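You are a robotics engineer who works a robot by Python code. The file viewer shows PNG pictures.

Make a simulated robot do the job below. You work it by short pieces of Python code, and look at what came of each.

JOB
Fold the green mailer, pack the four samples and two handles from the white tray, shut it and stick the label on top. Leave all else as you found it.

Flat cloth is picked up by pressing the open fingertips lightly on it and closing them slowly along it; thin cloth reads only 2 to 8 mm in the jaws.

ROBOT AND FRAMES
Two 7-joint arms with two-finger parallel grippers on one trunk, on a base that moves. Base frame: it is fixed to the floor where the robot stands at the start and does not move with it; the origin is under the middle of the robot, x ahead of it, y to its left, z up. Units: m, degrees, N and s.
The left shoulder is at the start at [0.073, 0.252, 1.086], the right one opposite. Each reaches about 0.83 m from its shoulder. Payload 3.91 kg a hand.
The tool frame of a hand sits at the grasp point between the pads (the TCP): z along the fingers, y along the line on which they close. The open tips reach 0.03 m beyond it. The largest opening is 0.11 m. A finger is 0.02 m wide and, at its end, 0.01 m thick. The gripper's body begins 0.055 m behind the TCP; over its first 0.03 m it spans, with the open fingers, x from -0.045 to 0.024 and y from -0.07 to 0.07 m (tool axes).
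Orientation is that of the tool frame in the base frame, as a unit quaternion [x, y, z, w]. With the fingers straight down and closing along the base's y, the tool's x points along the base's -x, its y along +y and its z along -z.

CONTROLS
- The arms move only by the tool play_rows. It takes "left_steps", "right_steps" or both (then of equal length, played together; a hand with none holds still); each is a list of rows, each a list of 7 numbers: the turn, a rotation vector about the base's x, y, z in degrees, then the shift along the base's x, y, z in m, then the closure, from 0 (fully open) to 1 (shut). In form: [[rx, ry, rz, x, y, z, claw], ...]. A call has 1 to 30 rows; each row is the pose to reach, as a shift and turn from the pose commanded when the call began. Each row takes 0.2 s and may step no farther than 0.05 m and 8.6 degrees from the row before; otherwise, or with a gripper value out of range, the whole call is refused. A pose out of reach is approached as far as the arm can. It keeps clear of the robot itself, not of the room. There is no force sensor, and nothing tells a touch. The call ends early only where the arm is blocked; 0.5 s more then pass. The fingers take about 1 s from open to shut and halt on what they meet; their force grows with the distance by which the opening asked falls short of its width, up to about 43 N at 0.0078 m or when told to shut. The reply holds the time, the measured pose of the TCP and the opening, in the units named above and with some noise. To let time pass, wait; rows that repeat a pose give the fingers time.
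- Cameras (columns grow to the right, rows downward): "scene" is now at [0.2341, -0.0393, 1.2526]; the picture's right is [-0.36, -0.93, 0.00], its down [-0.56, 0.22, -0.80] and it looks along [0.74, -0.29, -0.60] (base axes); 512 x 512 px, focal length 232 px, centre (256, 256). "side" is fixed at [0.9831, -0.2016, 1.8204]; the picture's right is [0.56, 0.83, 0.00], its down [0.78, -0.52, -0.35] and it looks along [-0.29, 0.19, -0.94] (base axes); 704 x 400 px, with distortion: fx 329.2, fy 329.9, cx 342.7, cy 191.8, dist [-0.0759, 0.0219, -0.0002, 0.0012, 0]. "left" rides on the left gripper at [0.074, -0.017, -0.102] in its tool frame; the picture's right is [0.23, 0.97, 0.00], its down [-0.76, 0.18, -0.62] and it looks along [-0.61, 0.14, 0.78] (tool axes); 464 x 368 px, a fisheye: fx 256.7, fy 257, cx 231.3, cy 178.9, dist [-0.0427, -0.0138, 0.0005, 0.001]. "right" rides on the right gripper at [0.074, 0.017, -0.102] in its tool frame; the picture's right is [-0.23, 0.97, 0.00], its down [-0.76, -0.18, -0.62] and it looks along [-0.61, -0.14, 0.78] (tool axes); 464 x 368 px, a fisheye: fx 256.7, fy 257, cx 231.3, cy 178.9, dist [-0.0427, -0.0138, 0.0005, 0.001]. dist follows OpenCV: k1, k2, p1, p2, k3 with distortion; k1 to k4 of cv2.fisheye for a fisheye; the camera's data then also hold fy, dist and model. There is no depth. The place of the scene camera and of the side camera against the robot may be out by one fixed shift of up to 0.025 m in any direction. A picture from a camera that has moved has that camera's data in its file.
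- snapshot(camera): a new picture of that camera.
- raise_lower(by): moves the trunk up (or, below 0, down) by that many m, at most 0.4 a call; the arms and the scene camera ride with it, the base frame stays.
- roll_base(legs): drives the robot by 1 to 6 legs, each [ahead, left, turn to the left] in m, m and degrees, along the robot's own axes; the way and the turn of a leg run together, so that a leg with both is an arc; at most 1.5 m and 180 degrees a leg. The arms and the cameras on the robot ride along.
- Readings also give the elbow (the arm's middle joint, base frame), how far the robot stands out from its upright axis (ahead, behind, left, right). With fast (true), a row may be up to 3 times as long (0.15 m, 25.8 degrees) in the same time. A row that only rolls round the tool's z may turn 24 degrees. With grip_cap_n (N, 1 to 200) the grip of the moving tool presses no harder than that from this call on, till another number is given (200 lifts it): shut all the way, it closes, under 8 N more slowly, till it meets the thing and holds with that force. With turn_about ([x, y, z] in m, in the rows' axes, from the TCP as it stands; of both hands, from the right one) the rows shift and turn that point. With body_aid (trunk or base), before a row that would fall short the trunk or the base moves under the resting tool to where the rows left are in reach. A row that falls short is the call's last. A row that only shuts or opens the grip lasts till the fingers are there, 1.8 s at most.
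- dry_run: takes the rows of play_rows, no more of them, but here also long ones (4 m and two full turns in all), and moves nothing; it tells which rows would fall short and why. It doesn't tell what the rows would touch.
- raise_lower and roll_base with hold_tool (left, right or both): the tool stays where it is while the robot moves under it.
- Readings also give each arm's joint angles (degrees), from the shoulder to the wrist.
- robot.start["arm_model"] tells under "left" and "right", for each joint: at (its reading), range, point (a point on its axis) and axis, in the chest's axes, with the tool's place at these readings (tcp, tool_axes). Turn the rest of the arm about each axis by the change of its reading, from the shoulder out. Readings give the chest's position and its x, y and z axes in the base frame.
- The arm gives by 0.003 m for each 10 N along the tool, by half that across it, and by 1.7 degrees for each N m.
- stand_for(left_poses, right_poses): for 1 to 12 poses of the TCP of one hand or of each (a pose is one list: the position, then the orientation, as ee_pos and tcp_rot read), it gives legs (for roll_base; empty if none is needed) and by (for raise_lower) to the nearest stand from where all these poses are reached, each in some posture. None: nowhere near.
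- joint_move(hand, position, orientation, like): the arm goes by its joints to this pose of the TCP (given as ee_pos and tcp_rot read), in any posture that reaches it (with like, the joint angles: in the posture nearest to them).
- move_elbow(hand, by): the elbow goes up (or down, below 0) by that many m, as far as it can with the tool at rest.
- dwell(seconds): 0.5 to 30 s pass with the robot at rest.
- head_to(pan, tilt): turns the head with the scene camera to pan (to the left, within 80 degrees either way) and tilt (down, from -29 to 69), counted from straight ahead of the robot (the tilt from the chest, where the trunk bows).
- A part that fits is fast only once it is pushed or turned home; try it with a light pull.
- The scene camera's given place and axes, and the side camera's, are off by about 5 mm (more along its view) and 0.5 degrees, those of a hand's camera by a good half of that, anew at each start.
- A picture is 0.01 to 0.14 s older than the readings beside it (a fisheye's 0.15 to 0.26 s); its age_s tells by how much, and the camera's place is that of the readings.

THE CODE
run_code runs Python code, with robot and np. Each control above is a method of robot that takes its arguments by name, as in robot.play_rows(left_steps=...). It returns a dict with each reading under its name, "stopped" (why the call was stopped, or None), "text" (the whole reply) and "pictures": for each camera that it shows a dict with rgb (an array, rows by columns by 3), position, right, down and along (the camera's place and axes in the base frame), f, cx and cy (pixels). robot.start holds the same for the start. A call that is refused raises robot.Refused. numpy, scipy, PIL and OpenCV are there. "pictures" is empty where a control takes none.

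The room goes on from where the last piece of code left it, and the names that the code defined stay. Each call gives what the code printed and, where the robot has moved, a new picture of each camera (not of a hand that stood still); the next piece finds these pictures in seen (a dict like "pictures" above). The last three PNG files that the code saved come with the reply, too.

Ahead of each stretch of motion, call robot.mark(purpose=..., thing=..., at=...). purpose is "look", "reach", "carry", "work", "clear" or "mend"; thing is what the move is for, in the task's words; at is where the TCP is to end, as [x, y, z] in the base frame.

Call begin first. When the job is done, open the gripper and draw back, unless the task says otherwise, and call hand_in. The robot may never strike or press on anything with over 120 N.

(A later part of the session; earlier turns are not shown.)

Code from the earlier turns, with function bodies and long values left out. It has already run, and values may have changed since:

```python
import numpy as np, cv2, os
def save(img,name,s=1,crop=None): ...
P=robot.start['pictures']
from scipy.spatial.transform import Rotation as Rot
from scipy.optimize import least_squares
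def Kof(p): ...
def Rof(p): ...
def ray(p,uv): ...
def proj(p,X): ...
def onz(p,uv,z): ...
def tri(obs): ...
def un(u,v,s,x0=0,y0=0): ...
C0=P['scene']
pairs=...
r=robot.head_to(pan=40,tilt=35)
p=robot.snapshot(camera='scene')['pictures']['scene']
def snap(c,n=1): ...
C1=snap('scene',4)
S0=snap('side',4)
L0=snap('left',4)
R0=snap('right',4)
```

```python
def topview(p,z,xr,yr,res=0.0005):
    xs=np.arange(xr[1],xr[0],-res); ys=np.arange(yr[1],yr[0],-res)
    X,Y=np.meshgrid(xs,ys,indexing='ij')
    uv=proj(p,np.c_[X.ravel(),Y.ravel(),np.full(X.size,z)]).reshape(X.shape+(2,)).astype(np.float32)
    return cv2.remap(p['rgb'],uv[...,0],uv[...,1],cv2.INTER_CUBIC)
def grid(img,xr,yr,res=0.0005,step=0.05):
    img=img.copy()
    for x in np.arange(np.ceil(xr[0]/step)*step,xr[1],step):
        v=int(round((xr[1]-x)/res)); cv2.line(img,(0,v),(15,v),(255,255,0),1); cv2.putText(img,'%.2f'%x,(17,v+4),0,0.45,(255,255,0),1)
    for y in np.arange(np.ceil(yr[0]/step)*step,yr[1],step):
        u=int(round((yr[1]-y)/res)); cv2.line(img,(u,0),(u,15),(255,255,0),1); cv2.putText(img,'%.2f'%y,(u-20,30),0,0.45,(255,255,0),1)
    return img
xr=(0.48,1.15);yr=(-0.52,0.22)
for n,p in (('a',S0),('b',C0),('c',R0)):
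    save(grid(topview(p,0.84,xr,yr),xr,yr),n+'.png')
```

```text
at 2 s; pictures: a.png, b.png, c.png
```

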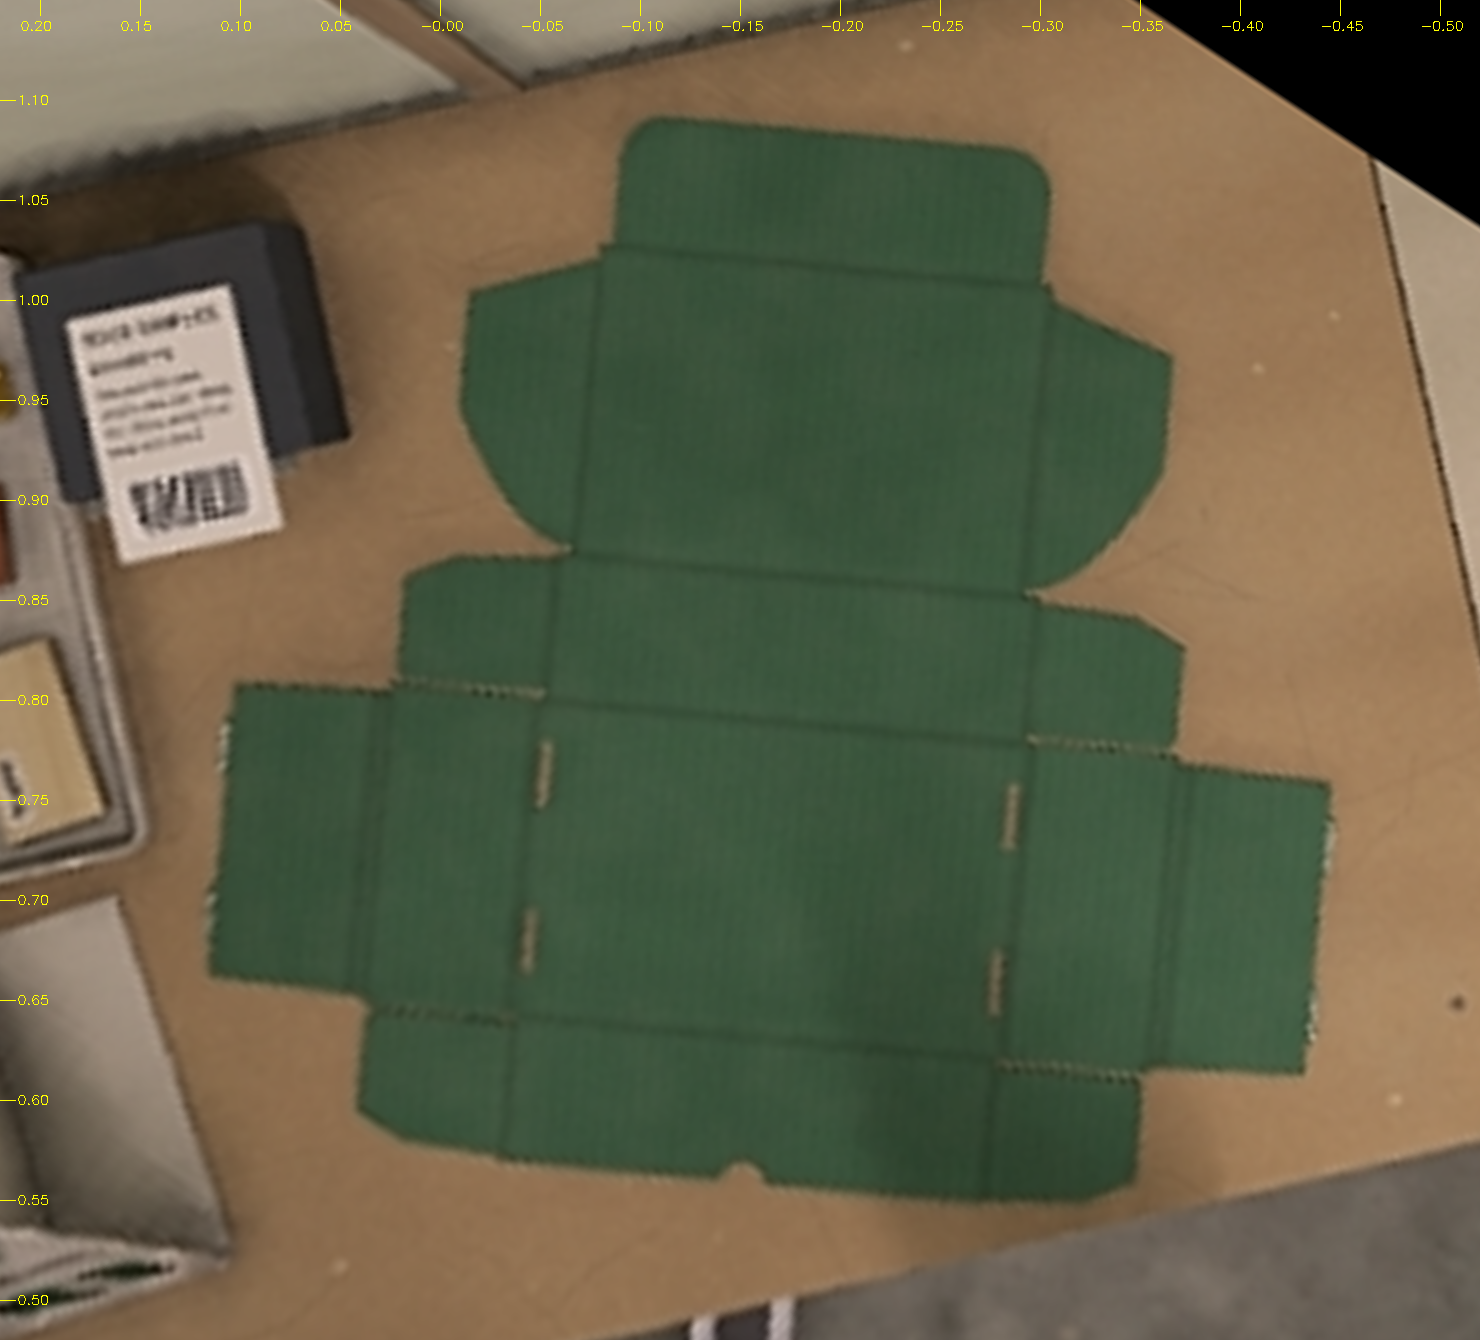

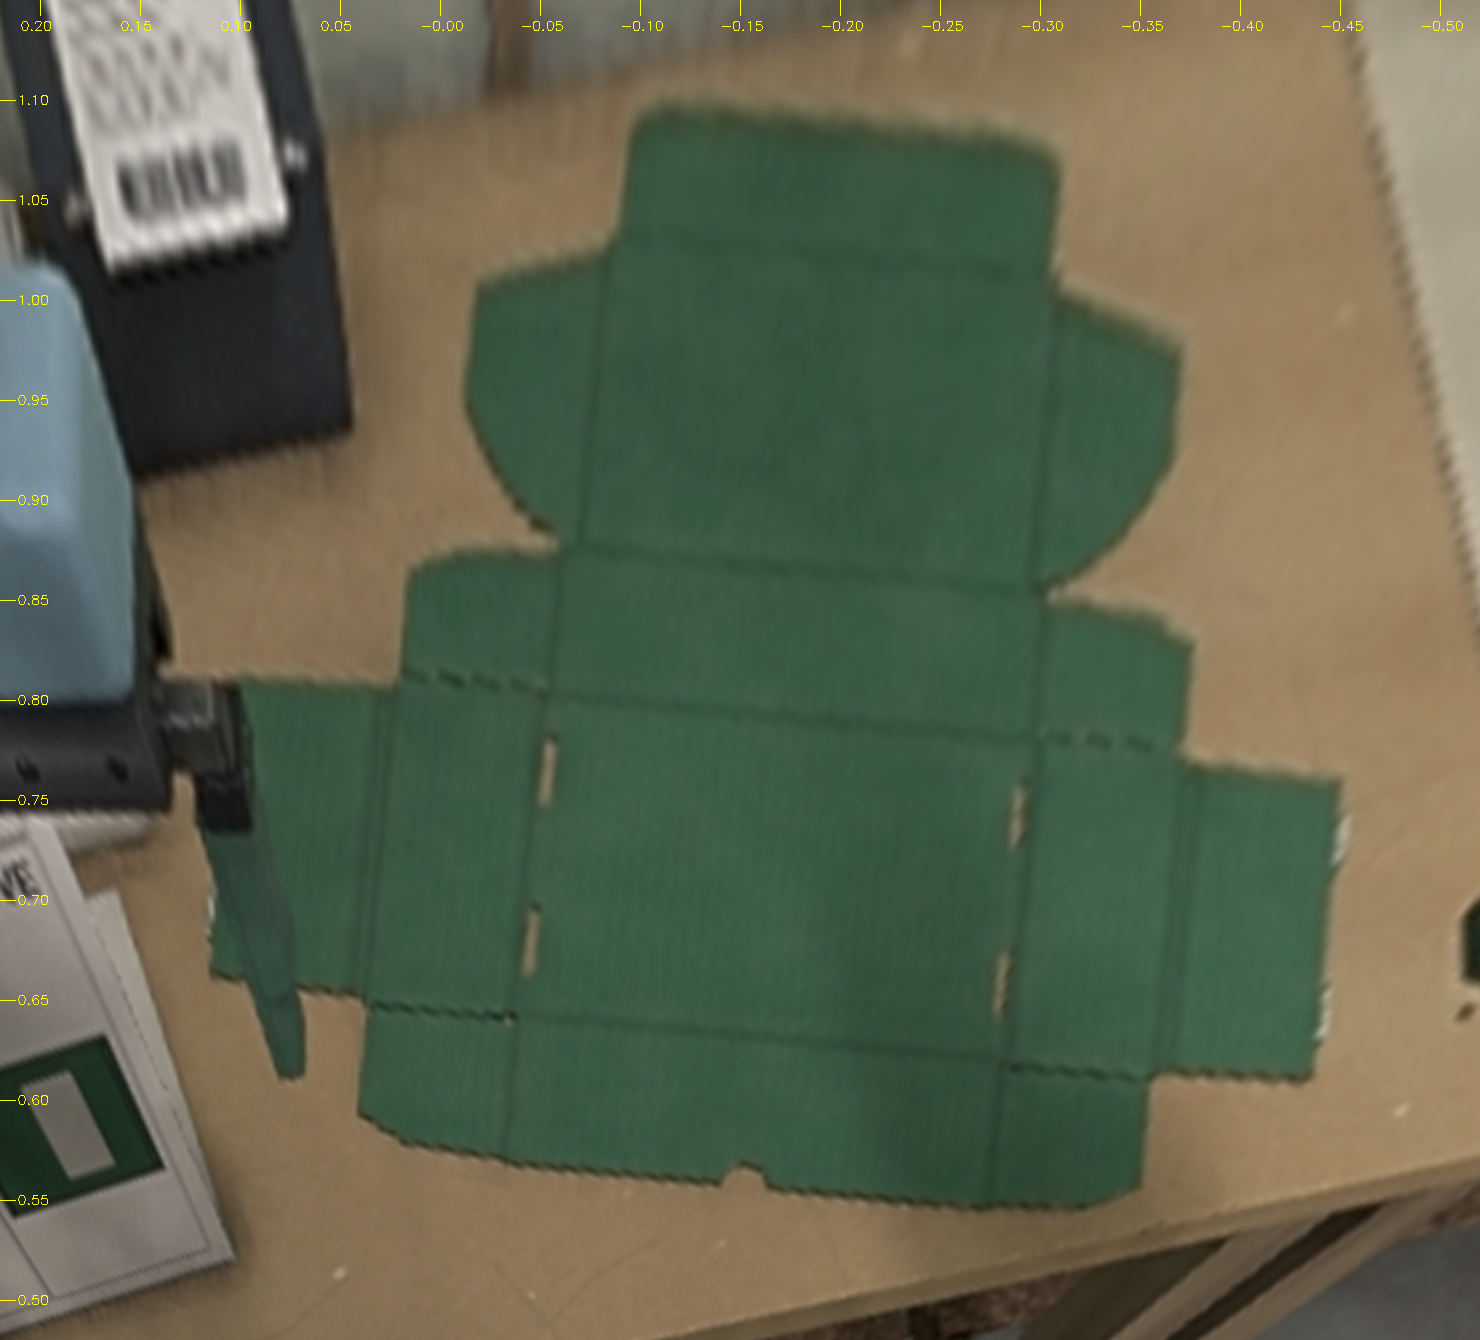

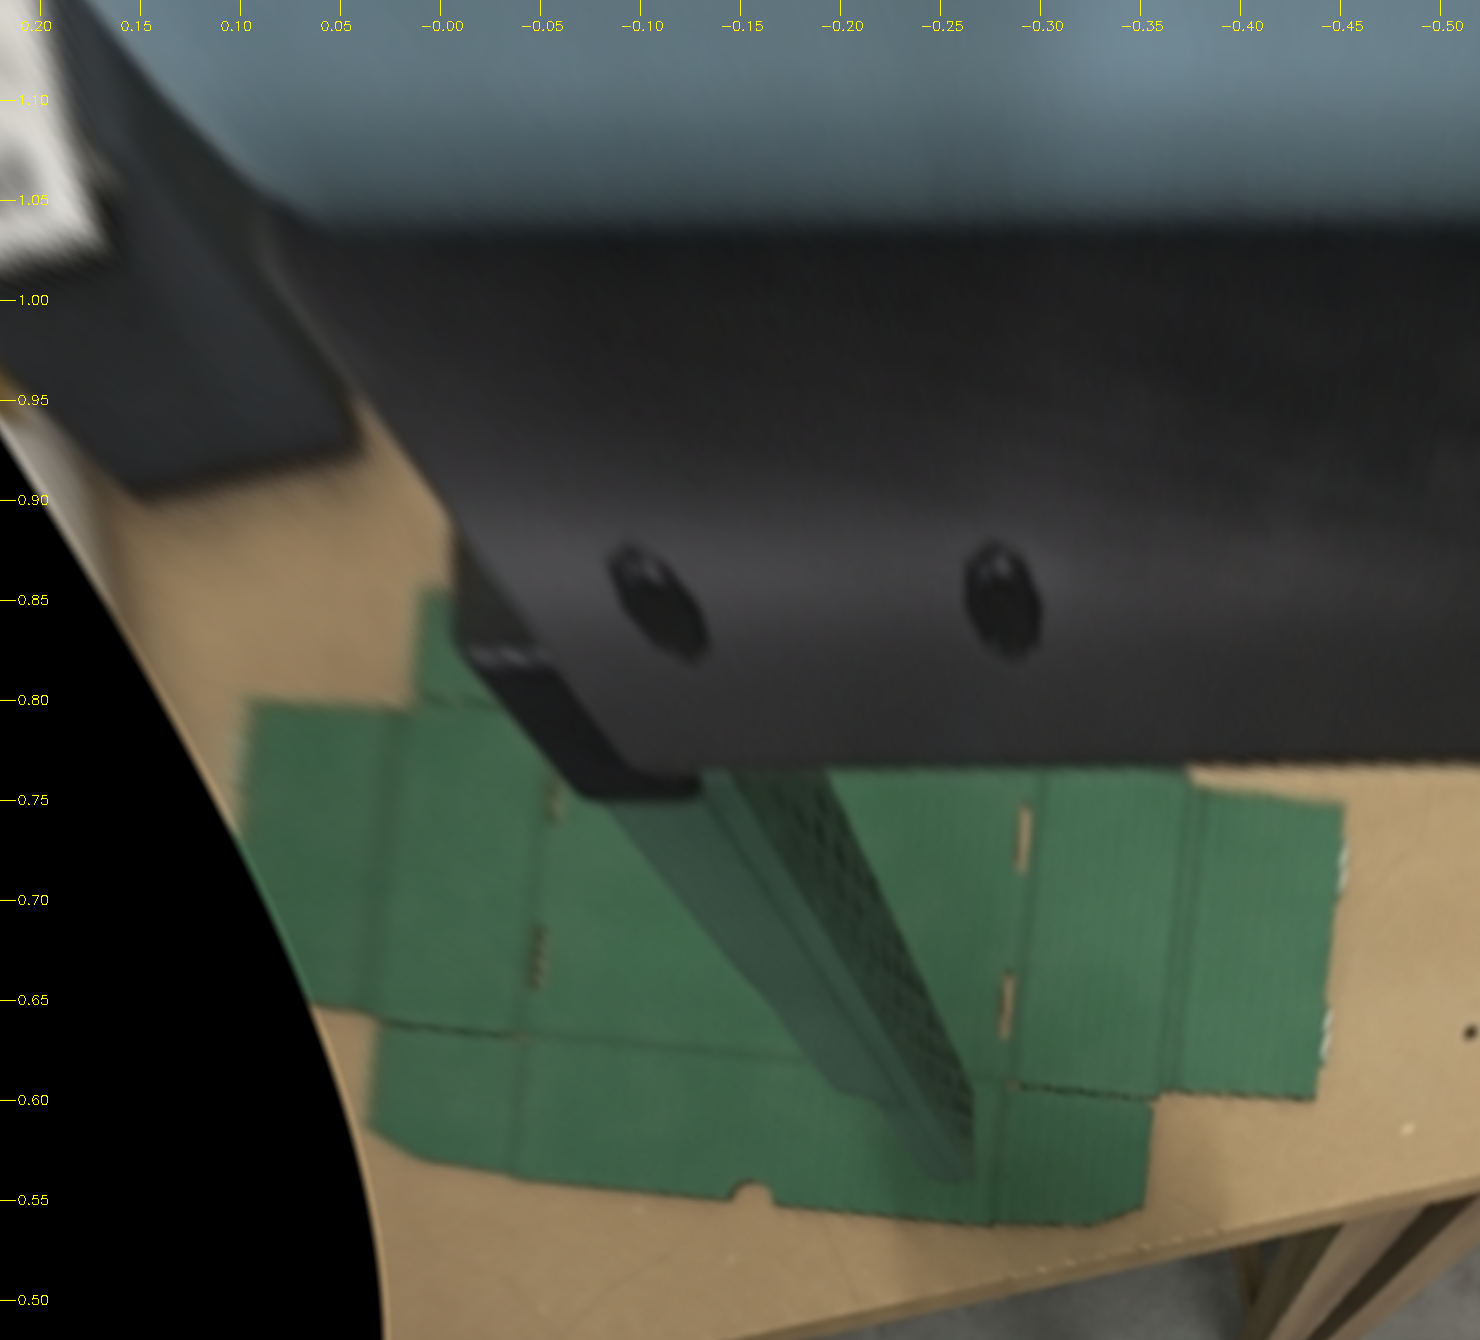

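```python
res=0.0005
def tv2xy(u,v): return np.array([xr[1]-v*res, yr[1]-u*res])
pts={'notch':(743,1162),'earFL':(358,1108),'earFL2':(405,1140),'LwF':(209,975),'LwB':(235,684),'Lin':(365,1000),'sLF':(529,940),'sLB':(544,774),'sRF':(996,984),'sRB':(1011,816),
'RwF':(1304,1074),'RwB':(1331,784),'earFR':(1135,1180),'earFR2':(1088,1201),'Rin':(1142,1072),'RinB':(1177,760),'earBR':(1184,648),'earBL':(404,578),'LinB':(396,686),
'dfL':(470,292),'dfR':(1172,357),'lidL':(604,250),'lidR':(1048,288),'nL':(570,550),'nR':(1030,593),'dot':(1457,1003),'spk1':(1395,1100),'spk2':(339,1265),'FL':(515,1019),'FR':(998,1061)}
cams={'S0':S0,'C0':C0,'C1':C1,'R0':R0,'L0':L0}
TV={k:topview(p,0.84,xr,yr) for k,p in cams.items()}
def feat(img):
    f=img.astype(np.float32); g=(f[...,0]-f[...,1])/(f.sum(-1)+1)*3+0.5*np.log(f.sum(-1)+1)
    return cv2.GaussianBlur(g,(0,0),1.5)
F={k:feat(v) for k,v in TV.items()}
obs=[]
for n,(u,v) in pts.items():
    h=22 if n not in('sLF','sLB','sRF','sRB') else 45
    if u+h>=1480: h=15
    T=F['S0'][v-h:v+h+1,u-h:u+h+1]; line=n
    obs.append((n,'S0',proj(S0,[*tv2xy(u,v),0.84])[0]))
    for k in ('C0','C1','R0','L0'):
        m=40; v0=max(v-h-m,0);u0=max(u-h-m,0)
        W=F[k][v0:v+h+m+1,u0:u+h+m+1]
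        c=cv2.matchTemplate(W,T,cv2.TM_CCOEFF_NORMED); _,mx,_,loc=cv2.minMaxLoc(c)
        uu,vv=u0+loc[0]+h,v0+loc[1]+h
        line+=' | %s %.2f %3d %3d'%(k,mx,uu-u,vv-v)
        if mx>0.85: obs.append((n,k,proj(cams[k],[*tv2xy(uu,vv),0.84])[0]))
    print(line)
save(grid(TV['L0'],xr,yr),'a.png')
save(S0['rgb'],'b.png',8,(125,130,225,215))
save(S0['rgb'],'c.png',8,(295,55,385,140))
```

```text
notch | C0 0.99   1   4 | C1 0.32 -40   9 | R0 1.00  10  21 | L0 0.98   5  38
earFL | C0 0.99   1   2 | C1 0.99   5  -6 | R0 0.96  17  17 | L0 0.99  13  33
earFL2 | C0 0.99   1   3 | C1 0.99   6  -5 | R0 1.00  14  19 | L0 0.98   6  31
LwF | C0 0.99   2   2 | C1 0.99   6  -9 | R0 1.00  31 -29 | L0 0.99  19  32
LwB | C0 0.89 -12   0 | C1 0.89  40  40 | R0 0.98  15  17 | L0 -0.30 -40  14
Lin | C0 0.97  -1   1 | C1 0.98   5  -9 | R0 0.99  11  19 | L0 0.98  13  34
sLF | C0 0.99   2   1 | C1 0.96   7  -9 | R0 0.95  14  20 | L0 0.17 -30  40
sLB | C0 0.99   3   0 | C1 0.97   8 -10 | R0 0.58  13  37 | L0 0.20  16 -17
sRF | C0 0.98   5   1 | C1 0.00 -40 -40 | R0 0.99  12  23 | L0 0.28   1  24
sRB | C0 0.97   6   0 | C1 0.00 -40 -40 | R0 0.99  13  22 | L0 0.55   1  40
RwF | C0 0.99   7   6 | C1 0.00 -40 -40 | R0 1.00  11  25 | L0 0.00 -40 -40
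RwB | C0 0.99  10  -1 | C1 0.00 -40 -40 | R0 1.00  13  22 | L0 0.00 -40 -40
earFR | C0 1.00   5   5 | C1 0.00 -40 -40 | R0 1.00   9  25 | L0 0.00 -40 -40
earFR2 | C0 1.00   2   7 | C1 0.00 -40 -40 | R0 1.00  10  24 | L0 0.00 -40 -40
Rin | C0 0.96   9   4 | C1 0.00 -40 -40 | R0 0.98  12  24 | L0 0.00 -40 -40
RinB | C0 0.98   7   1 | C1 0.00 -40 -40 | R0 0.97  15  26 | L0 1.00  26 -32
earBR | C0 0.99   8  -1 | C1 0.00 -40 -40 | R0 0.38  40  -2 | L0 0.72 -26  17
earBL | C0 0.99   4  -5 | C1 0.97  37 -19 | R0 0.99  16  19 | L0 0.60 -14 -25
LinB | C0 0.97   2   0 | C1 0.74  21  36 | R0 0.98  17  22 | L0 -0.50  18 -33
dfL | C0 0.99   8  -7 | C1 0.99  12 -20 | R0 0.13  40  34 | L0 0.82   1  -3
dfR | C0 0.97   8  -7 | C1 0.00 -40 -40 | R0 0.40  -5 -25 | L0 0.94  17  40
lidL | C0 0.99   6  -5 | C1 0.99  10 -15 | R0 0.64  27 -33 | L0 0.77 -25  -9
lidR | C0 0.98   7  -6 | C1 0.00 -40 -40 | R0 0.39 -40  34 | L0 0.40  40  40
nL | C0 0.87 -10  -6 | C1 0.85  -5 -14 | R0 0.54   9  30 | L0 0.66   6 -29
nR | C0 0.87  13   1 | C1 0.00 -40 -40 | R0 0.58   5  31 | L0 0.73  34  40
dot | C0 0.47   0  11 | C1 0.00 -40 -40 | R0 0.22 -11 -13 | L0 0.00 -40 -40
spk1 | C0 0.67   4  11 | C1 0.00 -40 -40 | R0 0.80  14  29 | L0 0.00 -40 -40
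spk2 | C0 0.69  40  37 | C1 0.62   2  -3 | R0 1.00   0 -31 | L0 0.61 -34 -38
FL | C0 0.50  24  14 | C1 0.49  -1   5 | R0 0.76  12  23 | L0 0.37  -1  13
FR | C0 0.58  40  -7 | C1 0.00 -40 -40 | R0 0.78   6  21 | L0 0.85  24  28
at 2 s; pictures: a.png, b.png, c.png
```

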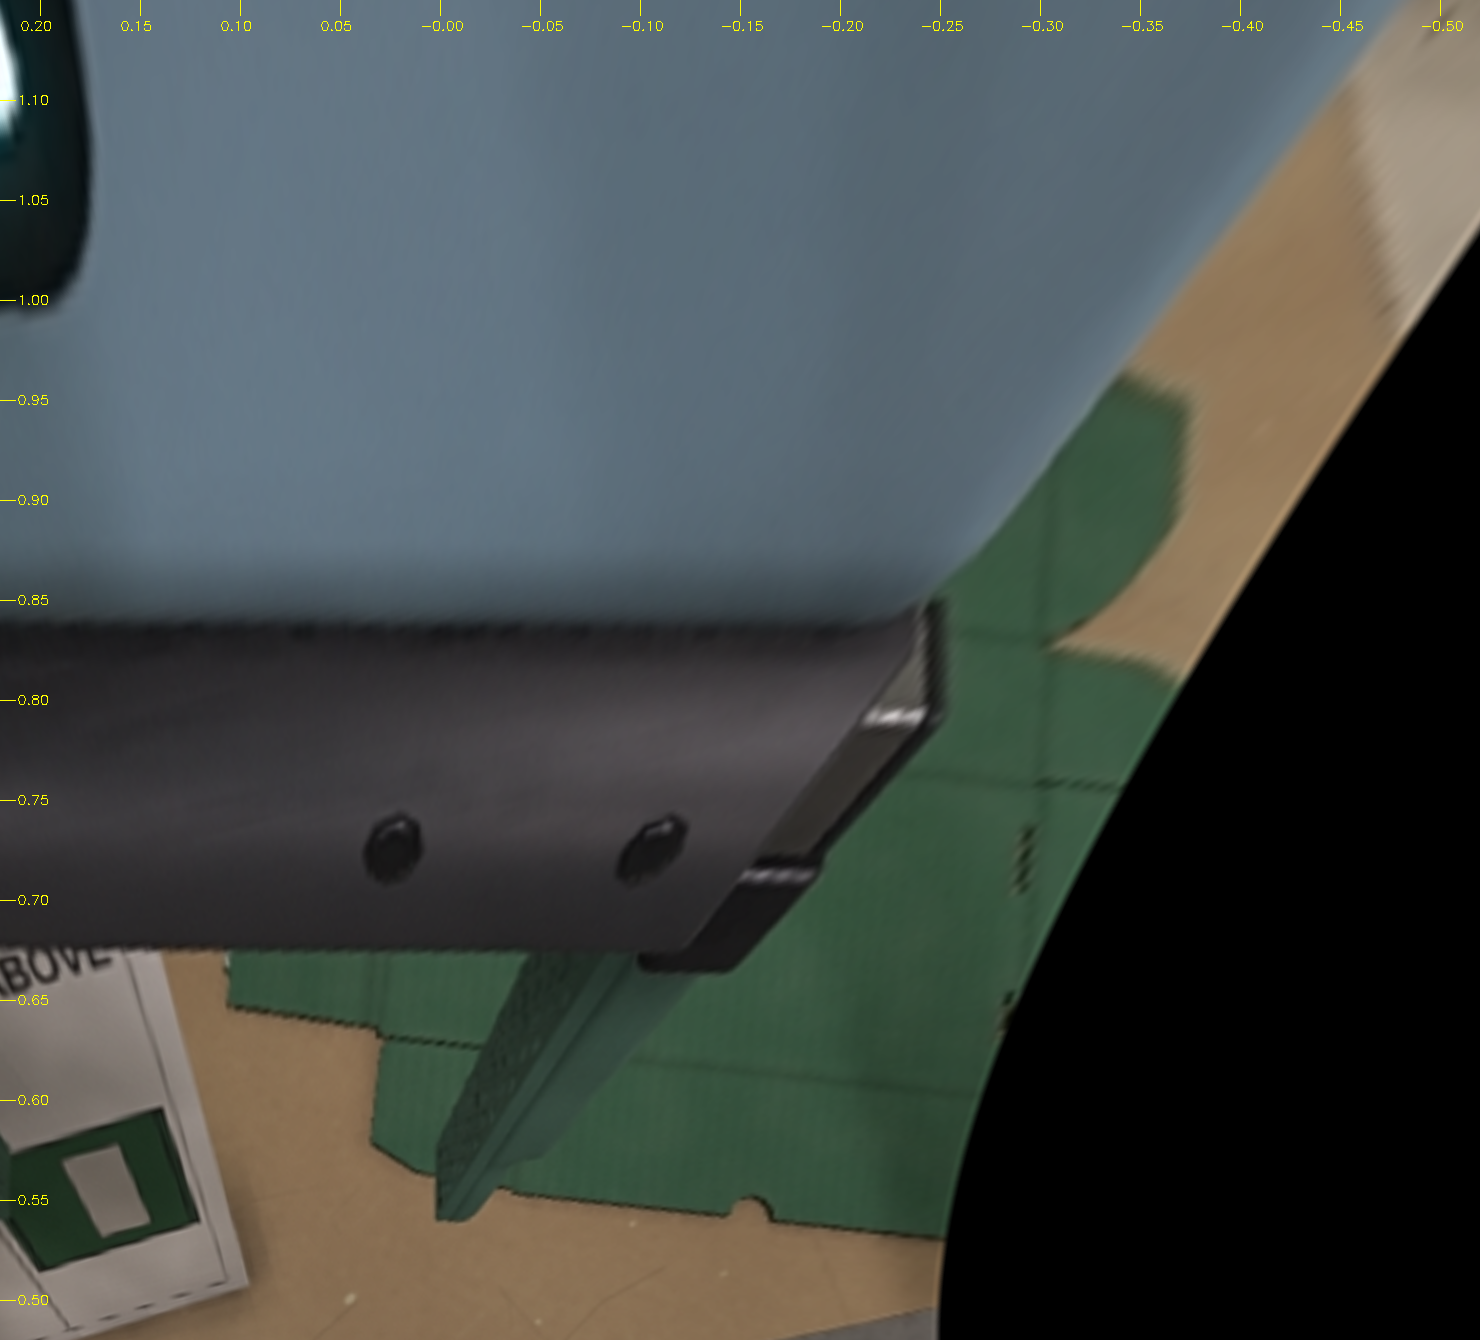

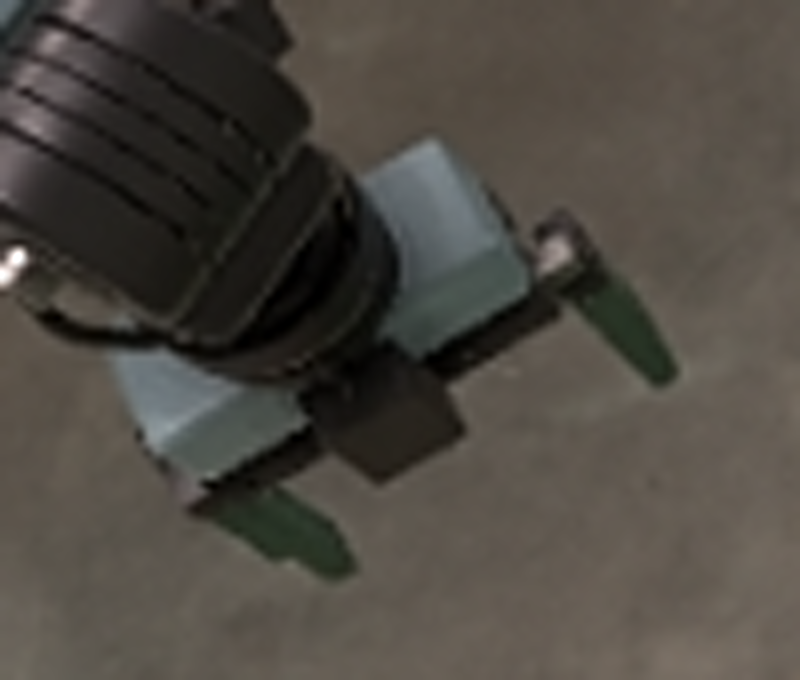

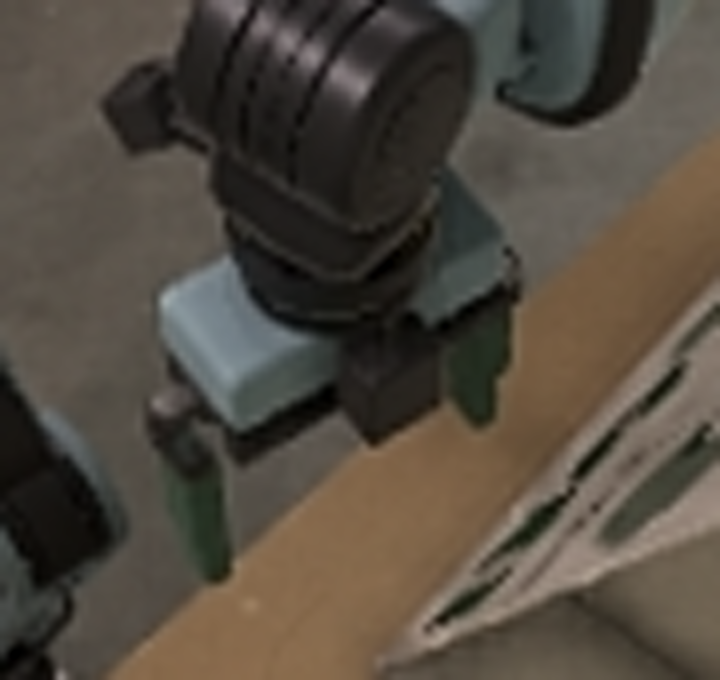

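```python
good={'C0':['notch','earFL','earFL2','LwF','Lin','sLF','sLB','sRF','sRB','RwF','RwB','earFR','earFR2','Rin','RinB','earBR','earBL','LinB','dfL','dfR','lidL','lidR'],
'C1':['earFL','earFL2','LwF','Lin','sLF','sLB','dfL','lidL'],
'R0':['notch','earFL','earFL2','LwB','Lin','sLF','sRF','sRB','RwF','RwB','earFR','earFR2','Rin','earBL','LinB'],
'L0':['notch','earFL','earFL2','LwF','Lin']}
O=[o for o in obs if o[1]=='S0' or o[0] in good[o[1]]]
t2=lambda k,u,v: proj(cams[k],[*tv2xy(u,v),0.84])[0]
O+=[('dot','R0',t2('R0',1470,1032)),('dot','C0',t2('C0',1464,1013)),('spk1','R0',t2('R0',1408,1129)),('spk1','C0',t2('C0',1401,1110)),('spk2','C0',t2('C0',339,1274)),('spk2','L0',t2('L0',350,1299)),('dfR','L0',t2('L0',1191,404)),('sRB','L0',t2('L0',1026,860))]
names=sorted(set(o[0] for o in O))
lp=np.array(robot.start['left_ee_pos']);rp=np.array(robot.start['right_ee_pos'])
known=[('S0',un(665,382,8,125,130),rp+[0,.058,-.03]),('S0',un(340,575,8,125,130),rp+[0,-.058,-.03]),('S0',un(215,578,8,295,55),lp+[0,-.058,-.03]),('S0',un(478,425,8,295,55),lp+[0,.058,-.03]),
('C0',un(574,570,4,0,180),lp+[0,-.058,-.03]),('C0',un(1408,284,4,0,180),rp+[0,.058,-.03]),('C1',un(1222,1038,3),lp+[0,-.058,-.03]),('C1',un(980,912,3),lp+[0,.058,-.03])]
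def corr(p,d,sh=np.zeros(3)):
    q=dict(p);R=Rof(p); q['position']=np.array(p['position'])+R@d[:3]+sh
    R2=R@Rot.from_rotvec(d[3:6]).as_matrix(); q['right'],q['down'],q['along']=R2.T; return q
def unpack(x):
    dS,dC,dR,dL=x[:6],x[6:12],x[12:18],x[18:24];shS=x[24:27];shC=x[27:30];z=x[30]
    cc={'S0':corr(S0,dS,shS),'C0':corr(C0,dC,shC),'C1':corr(C1,dC,shC),'R0':corr(R0,dR),'L0':corr(L0,dL)}
    return cc,z,dict(zip(names,x[31:].reshape(-1,2)))
def resid(x):
    cc,z,PP=unpack(x);r=[]
    for n,k,uv in O: r+=list((proj(cc[k],[*PP[n],z-(0.002 if n[:3] in('dot','spk') else 0)])[0]-uv)/0.4)
    for k,uv,X in known: r+=list((proj(cc[k],X)[0]-uv)/1.0)
    s=np.array([.004,.004,.007,.006,.006,.006]); r+=list(x[:6]/s)+list(x[6:12]/s)+list(x[12:18]/s/.55)+list(x[18:24]/s/.55)+list(x[24:27]/.014)+list((x[27:30]-x[24:27])/.003)
    return np.array(r)
x0=np.r_[np.zeros(30),0.84,np.array([tv2xy(*pts[n]) for n in names]).ravel()]
sol=least_squares(resid,x0,loss='soft_l1',x_scale=0.003);x=sol.x
print(sol.cost,len(sol.fun)); print(x[:24].reshape(4,6));print(x[24:31])
cov=np.linalg.inv(sol.jac.T@sol.jac);print('sd z',np.sqrt(cov[30,30]),np.sqrt(cov[31,31]),np.sqrt(cov[32,32]))
cc,ZB,PP=unpack(x)
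for k,uv,X in known: print(k,proj(cc[k],X)[0]-uv)
for n in names: print(n,PP[n])
CAL={'side':(x[:6].copy(),x[24:27].copy()),'scene':(x[6:12].copy(),x[27:30].copy()),'right':(x[12:18].copy(),np.zeros(3)),'left':(x[18:24].copy(),np.zeros(3))}
```

```text
34.1209741820487 222
[[-0.001  -0.0014  0.0042  0.0018 -0.0024  0.0105]
 [-0.0019 -0.0019  0.0022 -0.0034  0.0034  0.005 ]
 [ 0.0008 -0.0004 -0.0086  0.0021  0.0009  0.0037]
 [-0.0007  0.0066 -0.0079  0.0002  0.0052 -0.0029]]
[-0.0126 -0.0043  0.0036 -0.012  -0.0045  0.0041  0.8488]
sd z 0.0020180833578088025 0.0021192803543477884 0.0016576245902398506
S0 [-2.0831 -0.1969]
S0 [ 0.0665 -1.2439]
S0 [-0.0365 -0.5233]
S0 [-1.2773  0.0038]
C0 [-0.1765 -2.2825]
C0 [-0.0547 -0.0625]
C1 [-3.3458 -1.6285]
C1 [1.7406 1.6345]
FL [ 0.6244 -0.043 ]
FR [ 0.601  -0.2825]
Lin [0.6347 0.0319]
LinB [0.7899 0.0144]
LwB [0.7924 0.0942]
LwF [0.6478 0.1077]
Rin [ 0.5946 -0.3544]
RinB [ 0.7497 -0.3725]
RwB [ 0.7375 -0.4488]
RwF [ 0.5928 -0.4342]
dfL [ 0.9856 -0.0251]
dfR [ 0.9501 -0.3717]
dot [ 0.6269 -0.5117]
earBL [0.8441 0.0096]
earBR [ 0.8054 -0.3765]
earFL [0.5812 0.0351]
earFL2 [0.5653 0.0123]
earFR [ 0.5408 -0.3494]
earFR2 [ 0.5308 -0.3263]
lidL [ 1.0053 -0.0906]
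lidR [ 0.9847 -0.3104]
nL [ 0.8569 -0.0725]
nR [ 0.8334 -0.3004]
notch [ 0.5522 -0.1548]
sLB [ 0.746  -0.0586]
sLF [ 0.6639 -0.0503]
sRB [ 0.7226 -0.2903]
sRF [ 0.6393 -0.2819]
spk1 [ 0.5789 -0.4807]
spk2 [0.5019 0.0452]
at 2 s; pictures: none, as the robot has not moved
```

```python
def cal(p,c): return corr(p,*CAL[c])
S=cc['S0']
A=onz(S,un(60,990,8,335,15),ZB-.002)[0]; B=onz(cc['C1'],un(35,780,8,165,200),ZB)[0]; A2=onz(cc['C1'],un(1470,1260,8,165,200),ZB)[0]
print('sheet bottom',A,A2,B)
e=(B-A2)/np.linalg.norm(B-A2)
for uv,Bt in (((420,833),A),((1068,70),B)):
    d=ray(S,un(*uv,8,335,15))[0]; t=((Bt-S['position'])@e)/(d@e); print('top',S['position']+t*d)
print('sheet base',onz(S,un(420,1250,8,335,15),ZB),onz(S,un(950,580,8,335,15),ZB))
print('bench corners',onz(S,[(411,49),(549,147),(167,270),(350,398),(280,398)],ZB-.002))
print('tray',onz(S,[un(*q,4,190,120) for q in [(797,240),(982,40),(1282,265),(1095,490)]],ZB+.02))
print('blue tray',onz(S,[(145,311),(190,371),(90,362)],ZB+.01))
# blank frame
dirv=(PP['sLF']+PP['sLB']-PP['sRF']-PP['sRB']); dirv2=PP['LwF']+PP['LwB']-PP['RwF']-PP['RwB']
print(np.degrees(np.arctan2(-dirv[0],dirv[1])),np.degrees(np.arctan2(-dirv2[0],dirv2[1])))
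TH=np.arctan2(-dirv2[0],dirv2[1]); CEN=(PP['sLF']+PP['sLB']+PP['sRF']+PP['sRB'])/4; print(CEN)
def boxview(p,cen,th,z,ur=(-0.18,0.42),vr=(-0.3,0.3),res=0.0004):
    us=np.arange(ur[1],ur[0],-res);vs=np.arange(vr[1],vr[0],-res);U,V=np.meshgrid(us,vs,indexing='ij')
    X=cen[0]+U*np.cos(th)-V*np.sin(th);Y=cen[1]+U*np.sin(th)+V*np.cos(th)
    uv=proj(p,np.c_[X.ravel(),Y.ravel(),np.full(X.size,z)]).reshape(X.shape+(2,)).astype(np.float32)
    return grid(cv2.remap(p['rgb'],uv[...,0],uv[...,1],cv2.INTER_CUBIC),ur,vr,res)
save(boxview(S,CEN,TH,ZB),'a.png'); save(boxview(cc['R0'],CEN,TH,ZB,ur=(-.18,.1)),'b.png')
r=robot.dry_run(left_steps=[[0,0,0,0.15,-0.15,-0.1,0]]); print(r.keys()); print(r['text'])
r=robot.stand_for(left_poses=[[0.8,-0.05,0.88,0,1,0,0]],right_poses=[[0.85,-0.35,0.88,0,1,0,0]]); print(r['text'])
```

```text
sheet bottom [0.5066 0.1019 0.8468] [0.5116 0.0969 0.8488] [0.3846 0.4995 0.8488]
top [0.6471 0.1462 1.1055]
top [0.5214 0.5426 1.1085]
sheet base [[0.6883 0.1534 0.8488]] [[0.5609 0.553  0.8488]]
bench corners [[ 0.3343  0.5397  0.8468]
 [ 0.9308  0.6652  0.8468]
 [ 0.5727 -0.5767  0.8468]
 [ 1.1505 -0.3151  0.8468]
 [ 1.0476 -0.4676  0.8468]]
tray [[0.7212 0.1325 0.8688]
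 [0.6656 0.3696 0.8688]
 [0.9557 0.4358 0.8688]
 [1.0042 0.1935 0.8688]]
blue tray [[ 0.6474 -0.6756  0.8588]
 [ 0.8583 -0.6344  0.8588]
 [ 0.6851 -0.8633  0.8588]]
-5.907165041732486 -5.788419230599509
[ 0.693  -0.1703]
dict_keys(['stopped', 'text', 'left hand would fall short', 'pictures'])
left hand would fall short: row 1 (row 1: the arm would meet the robot's body; short by 0.018 m and 0.0 degrees; no clear posture reaches the last pose from here; it does with the base 0.1 m ahead and 0.0 to the left; it does with the tool turned by [0.0, -30.0, 0.0] degrees about the base axes; with body_aid the robot looks for a place from which the rows are in reach)
legs: [[0.3, -0.075, 0.0]]
by: 0.0
at 2 s; pictures: scene, side, a.png, b.png
```

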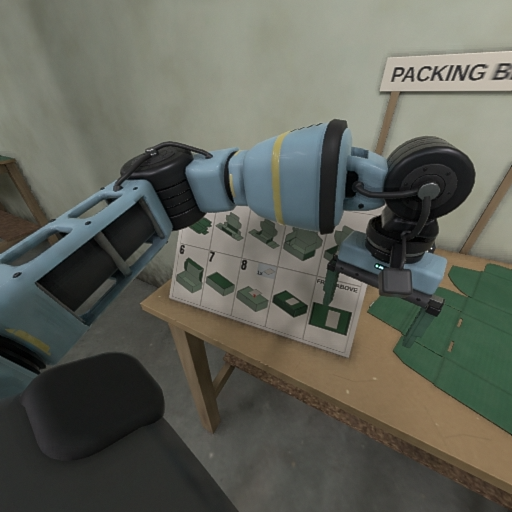

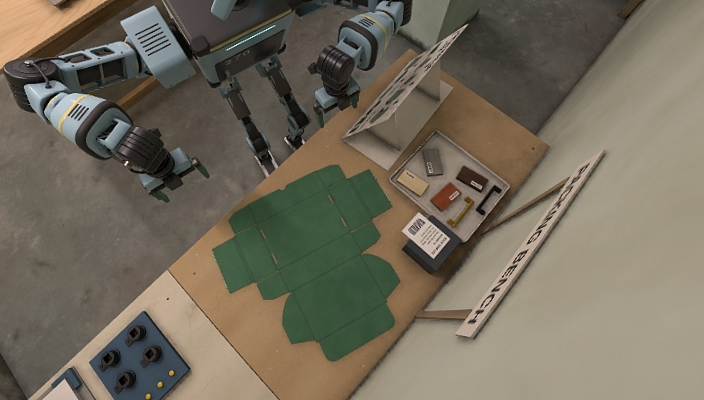

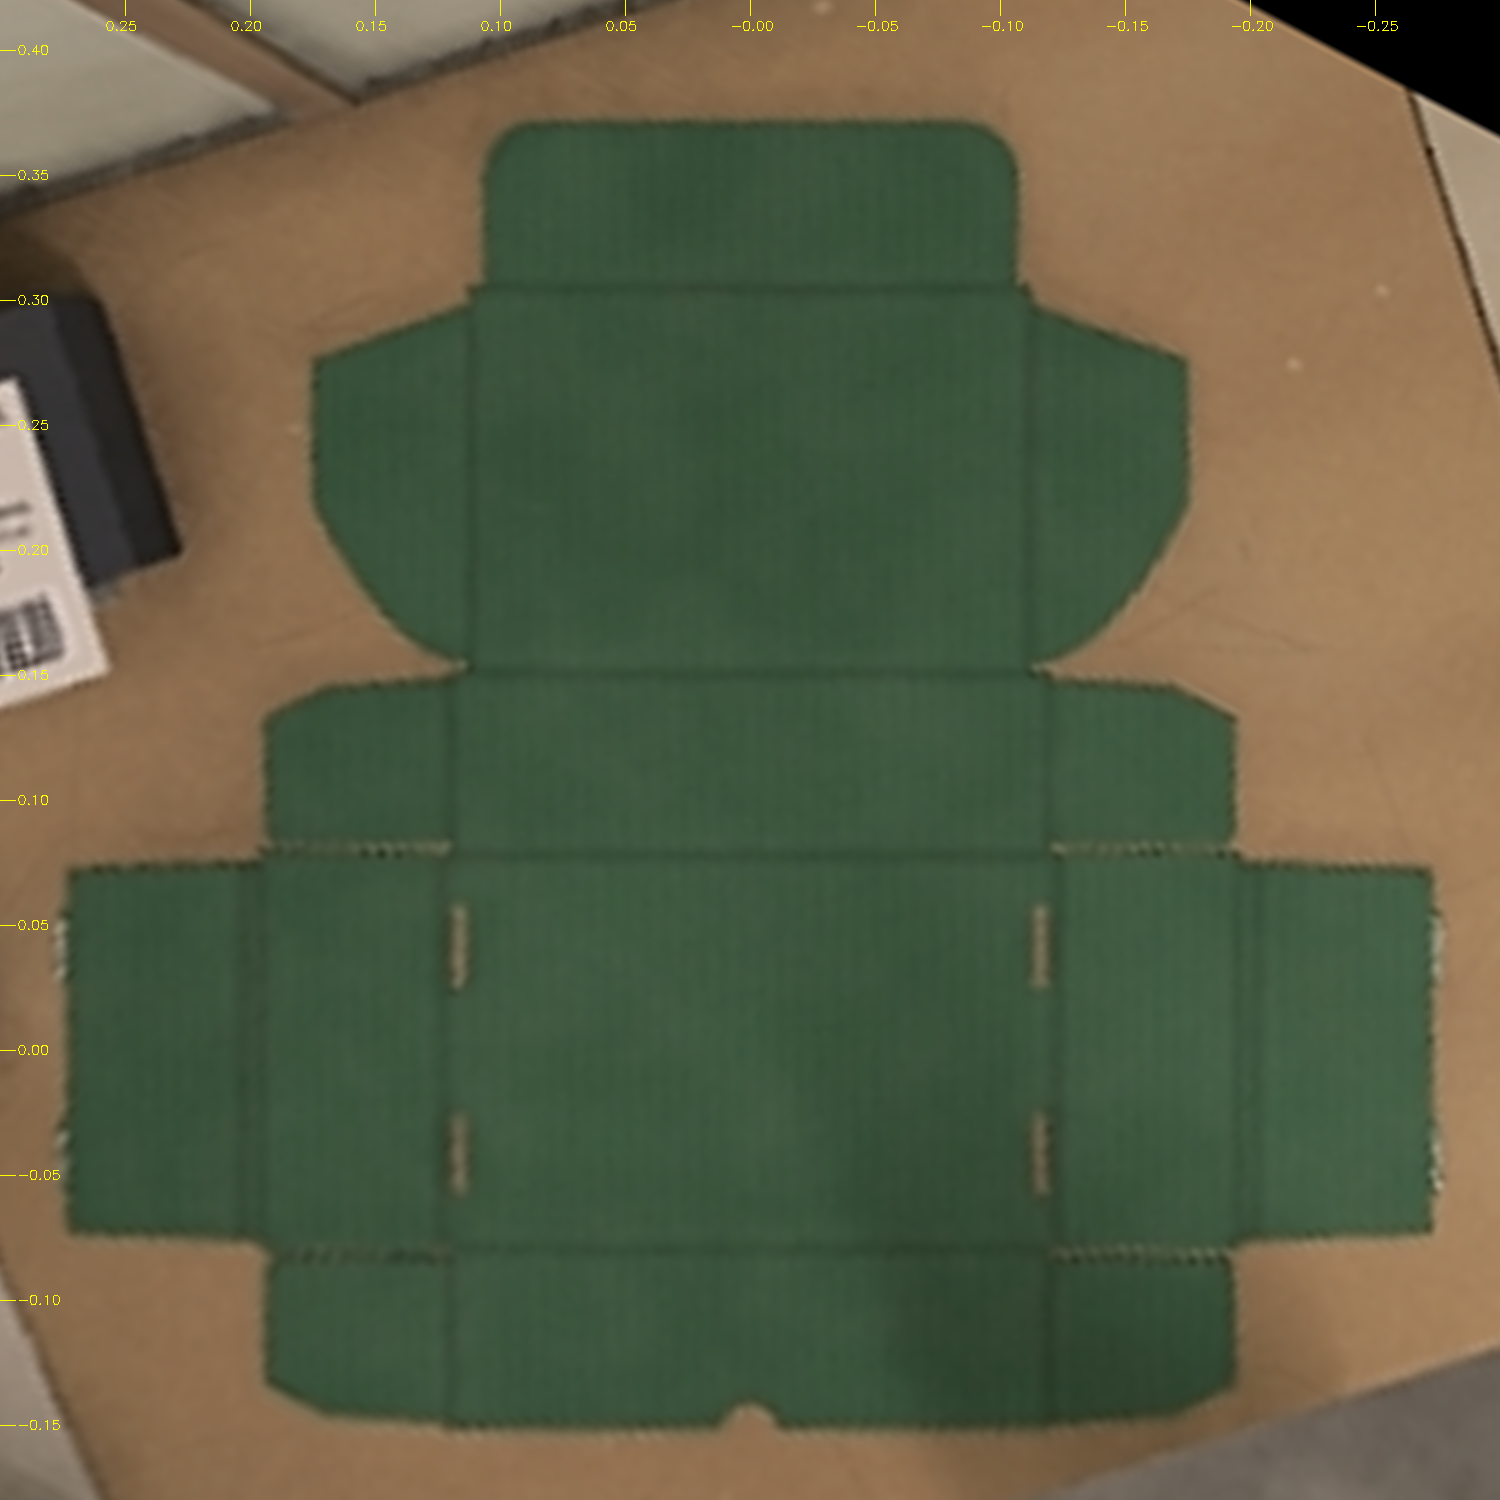

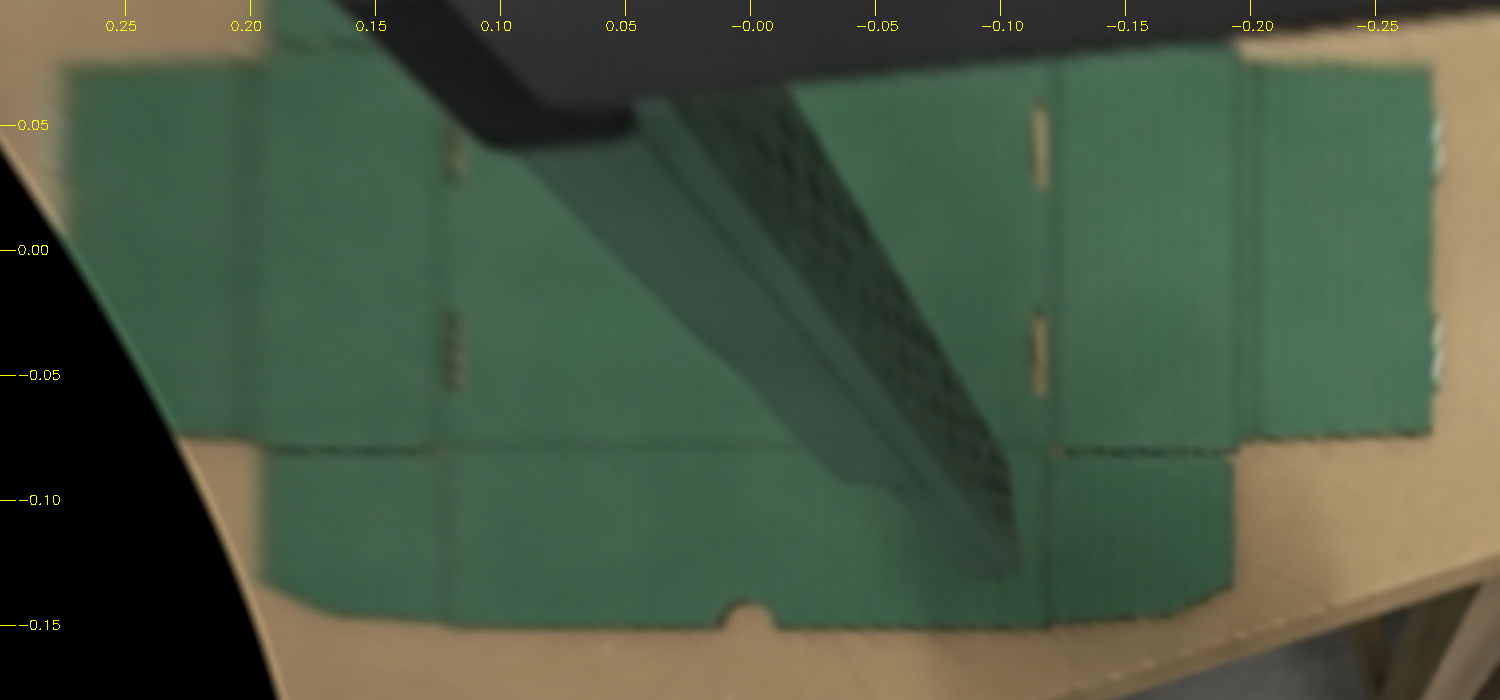

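```python
def toolcam(p,pos,q):
    R=Rot.from_quat(q).as_matrix(); t=dict(p); t['position']=R.T@(np.array(p['position'])-pos)
    for k in('right','down','along'): t[k]=R.T@np.array(p[k])
    return t
TL=toolcam(L0,lp,robot.start['left_tcp_rot']);TR=toolcam(R0,rp,robot.start['right_tcp_rot'])
print(TL['position'],TR['position'])
def padview(t,y):
    zs=np.arange(-0.06,0.05,0.00015);xs=np.arange(-0.025,0.025,0.00015);Z,X=np.meshgrid(zs,xs,indexing='ij')
    uv=proj(t,np.c_[X.ravel(),np.full(X.size,y),Z.ravel()]).reshape(X.shape+(2,)).astype(np.float32)
    im=cv2.remap(t['rgb'],uv[...,0],uv[...,1],cv2.INTER_CUBIC); im=np.clip(im*1.6,0,255).astype(np.uint8)
    for z in(0,0.03): v=int((z+.06)/.00015); cv2.line(im,(0,v),(400,v),(255,255,0),1)
    for xx in(-.01,.01): u=int((xx+.025)/.00015); cv2.line(im,(u,0),(u,900),(255,255,0),1)
    return im
save(np.hstack([padview(TL,-.055),padview(TL,.055),padview(TR,-.055),padview(TR,.055)]),'a.png')
save(np.clip(L0['rgb']*1.6,0,255).astype(np.uint8),'b.png',10,(50,90,160,195))
save(np.clip(C1['rgb']*1.6,0,255).astype(np.uint8),'c.png',9,(305,230,460,360))
```

```text
[ 0.0735 -0.0167 -0.1023] [ 0.0715  0.0182 -0.1019]
at 2 s; pictures: a.png, b.png, c.png
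```

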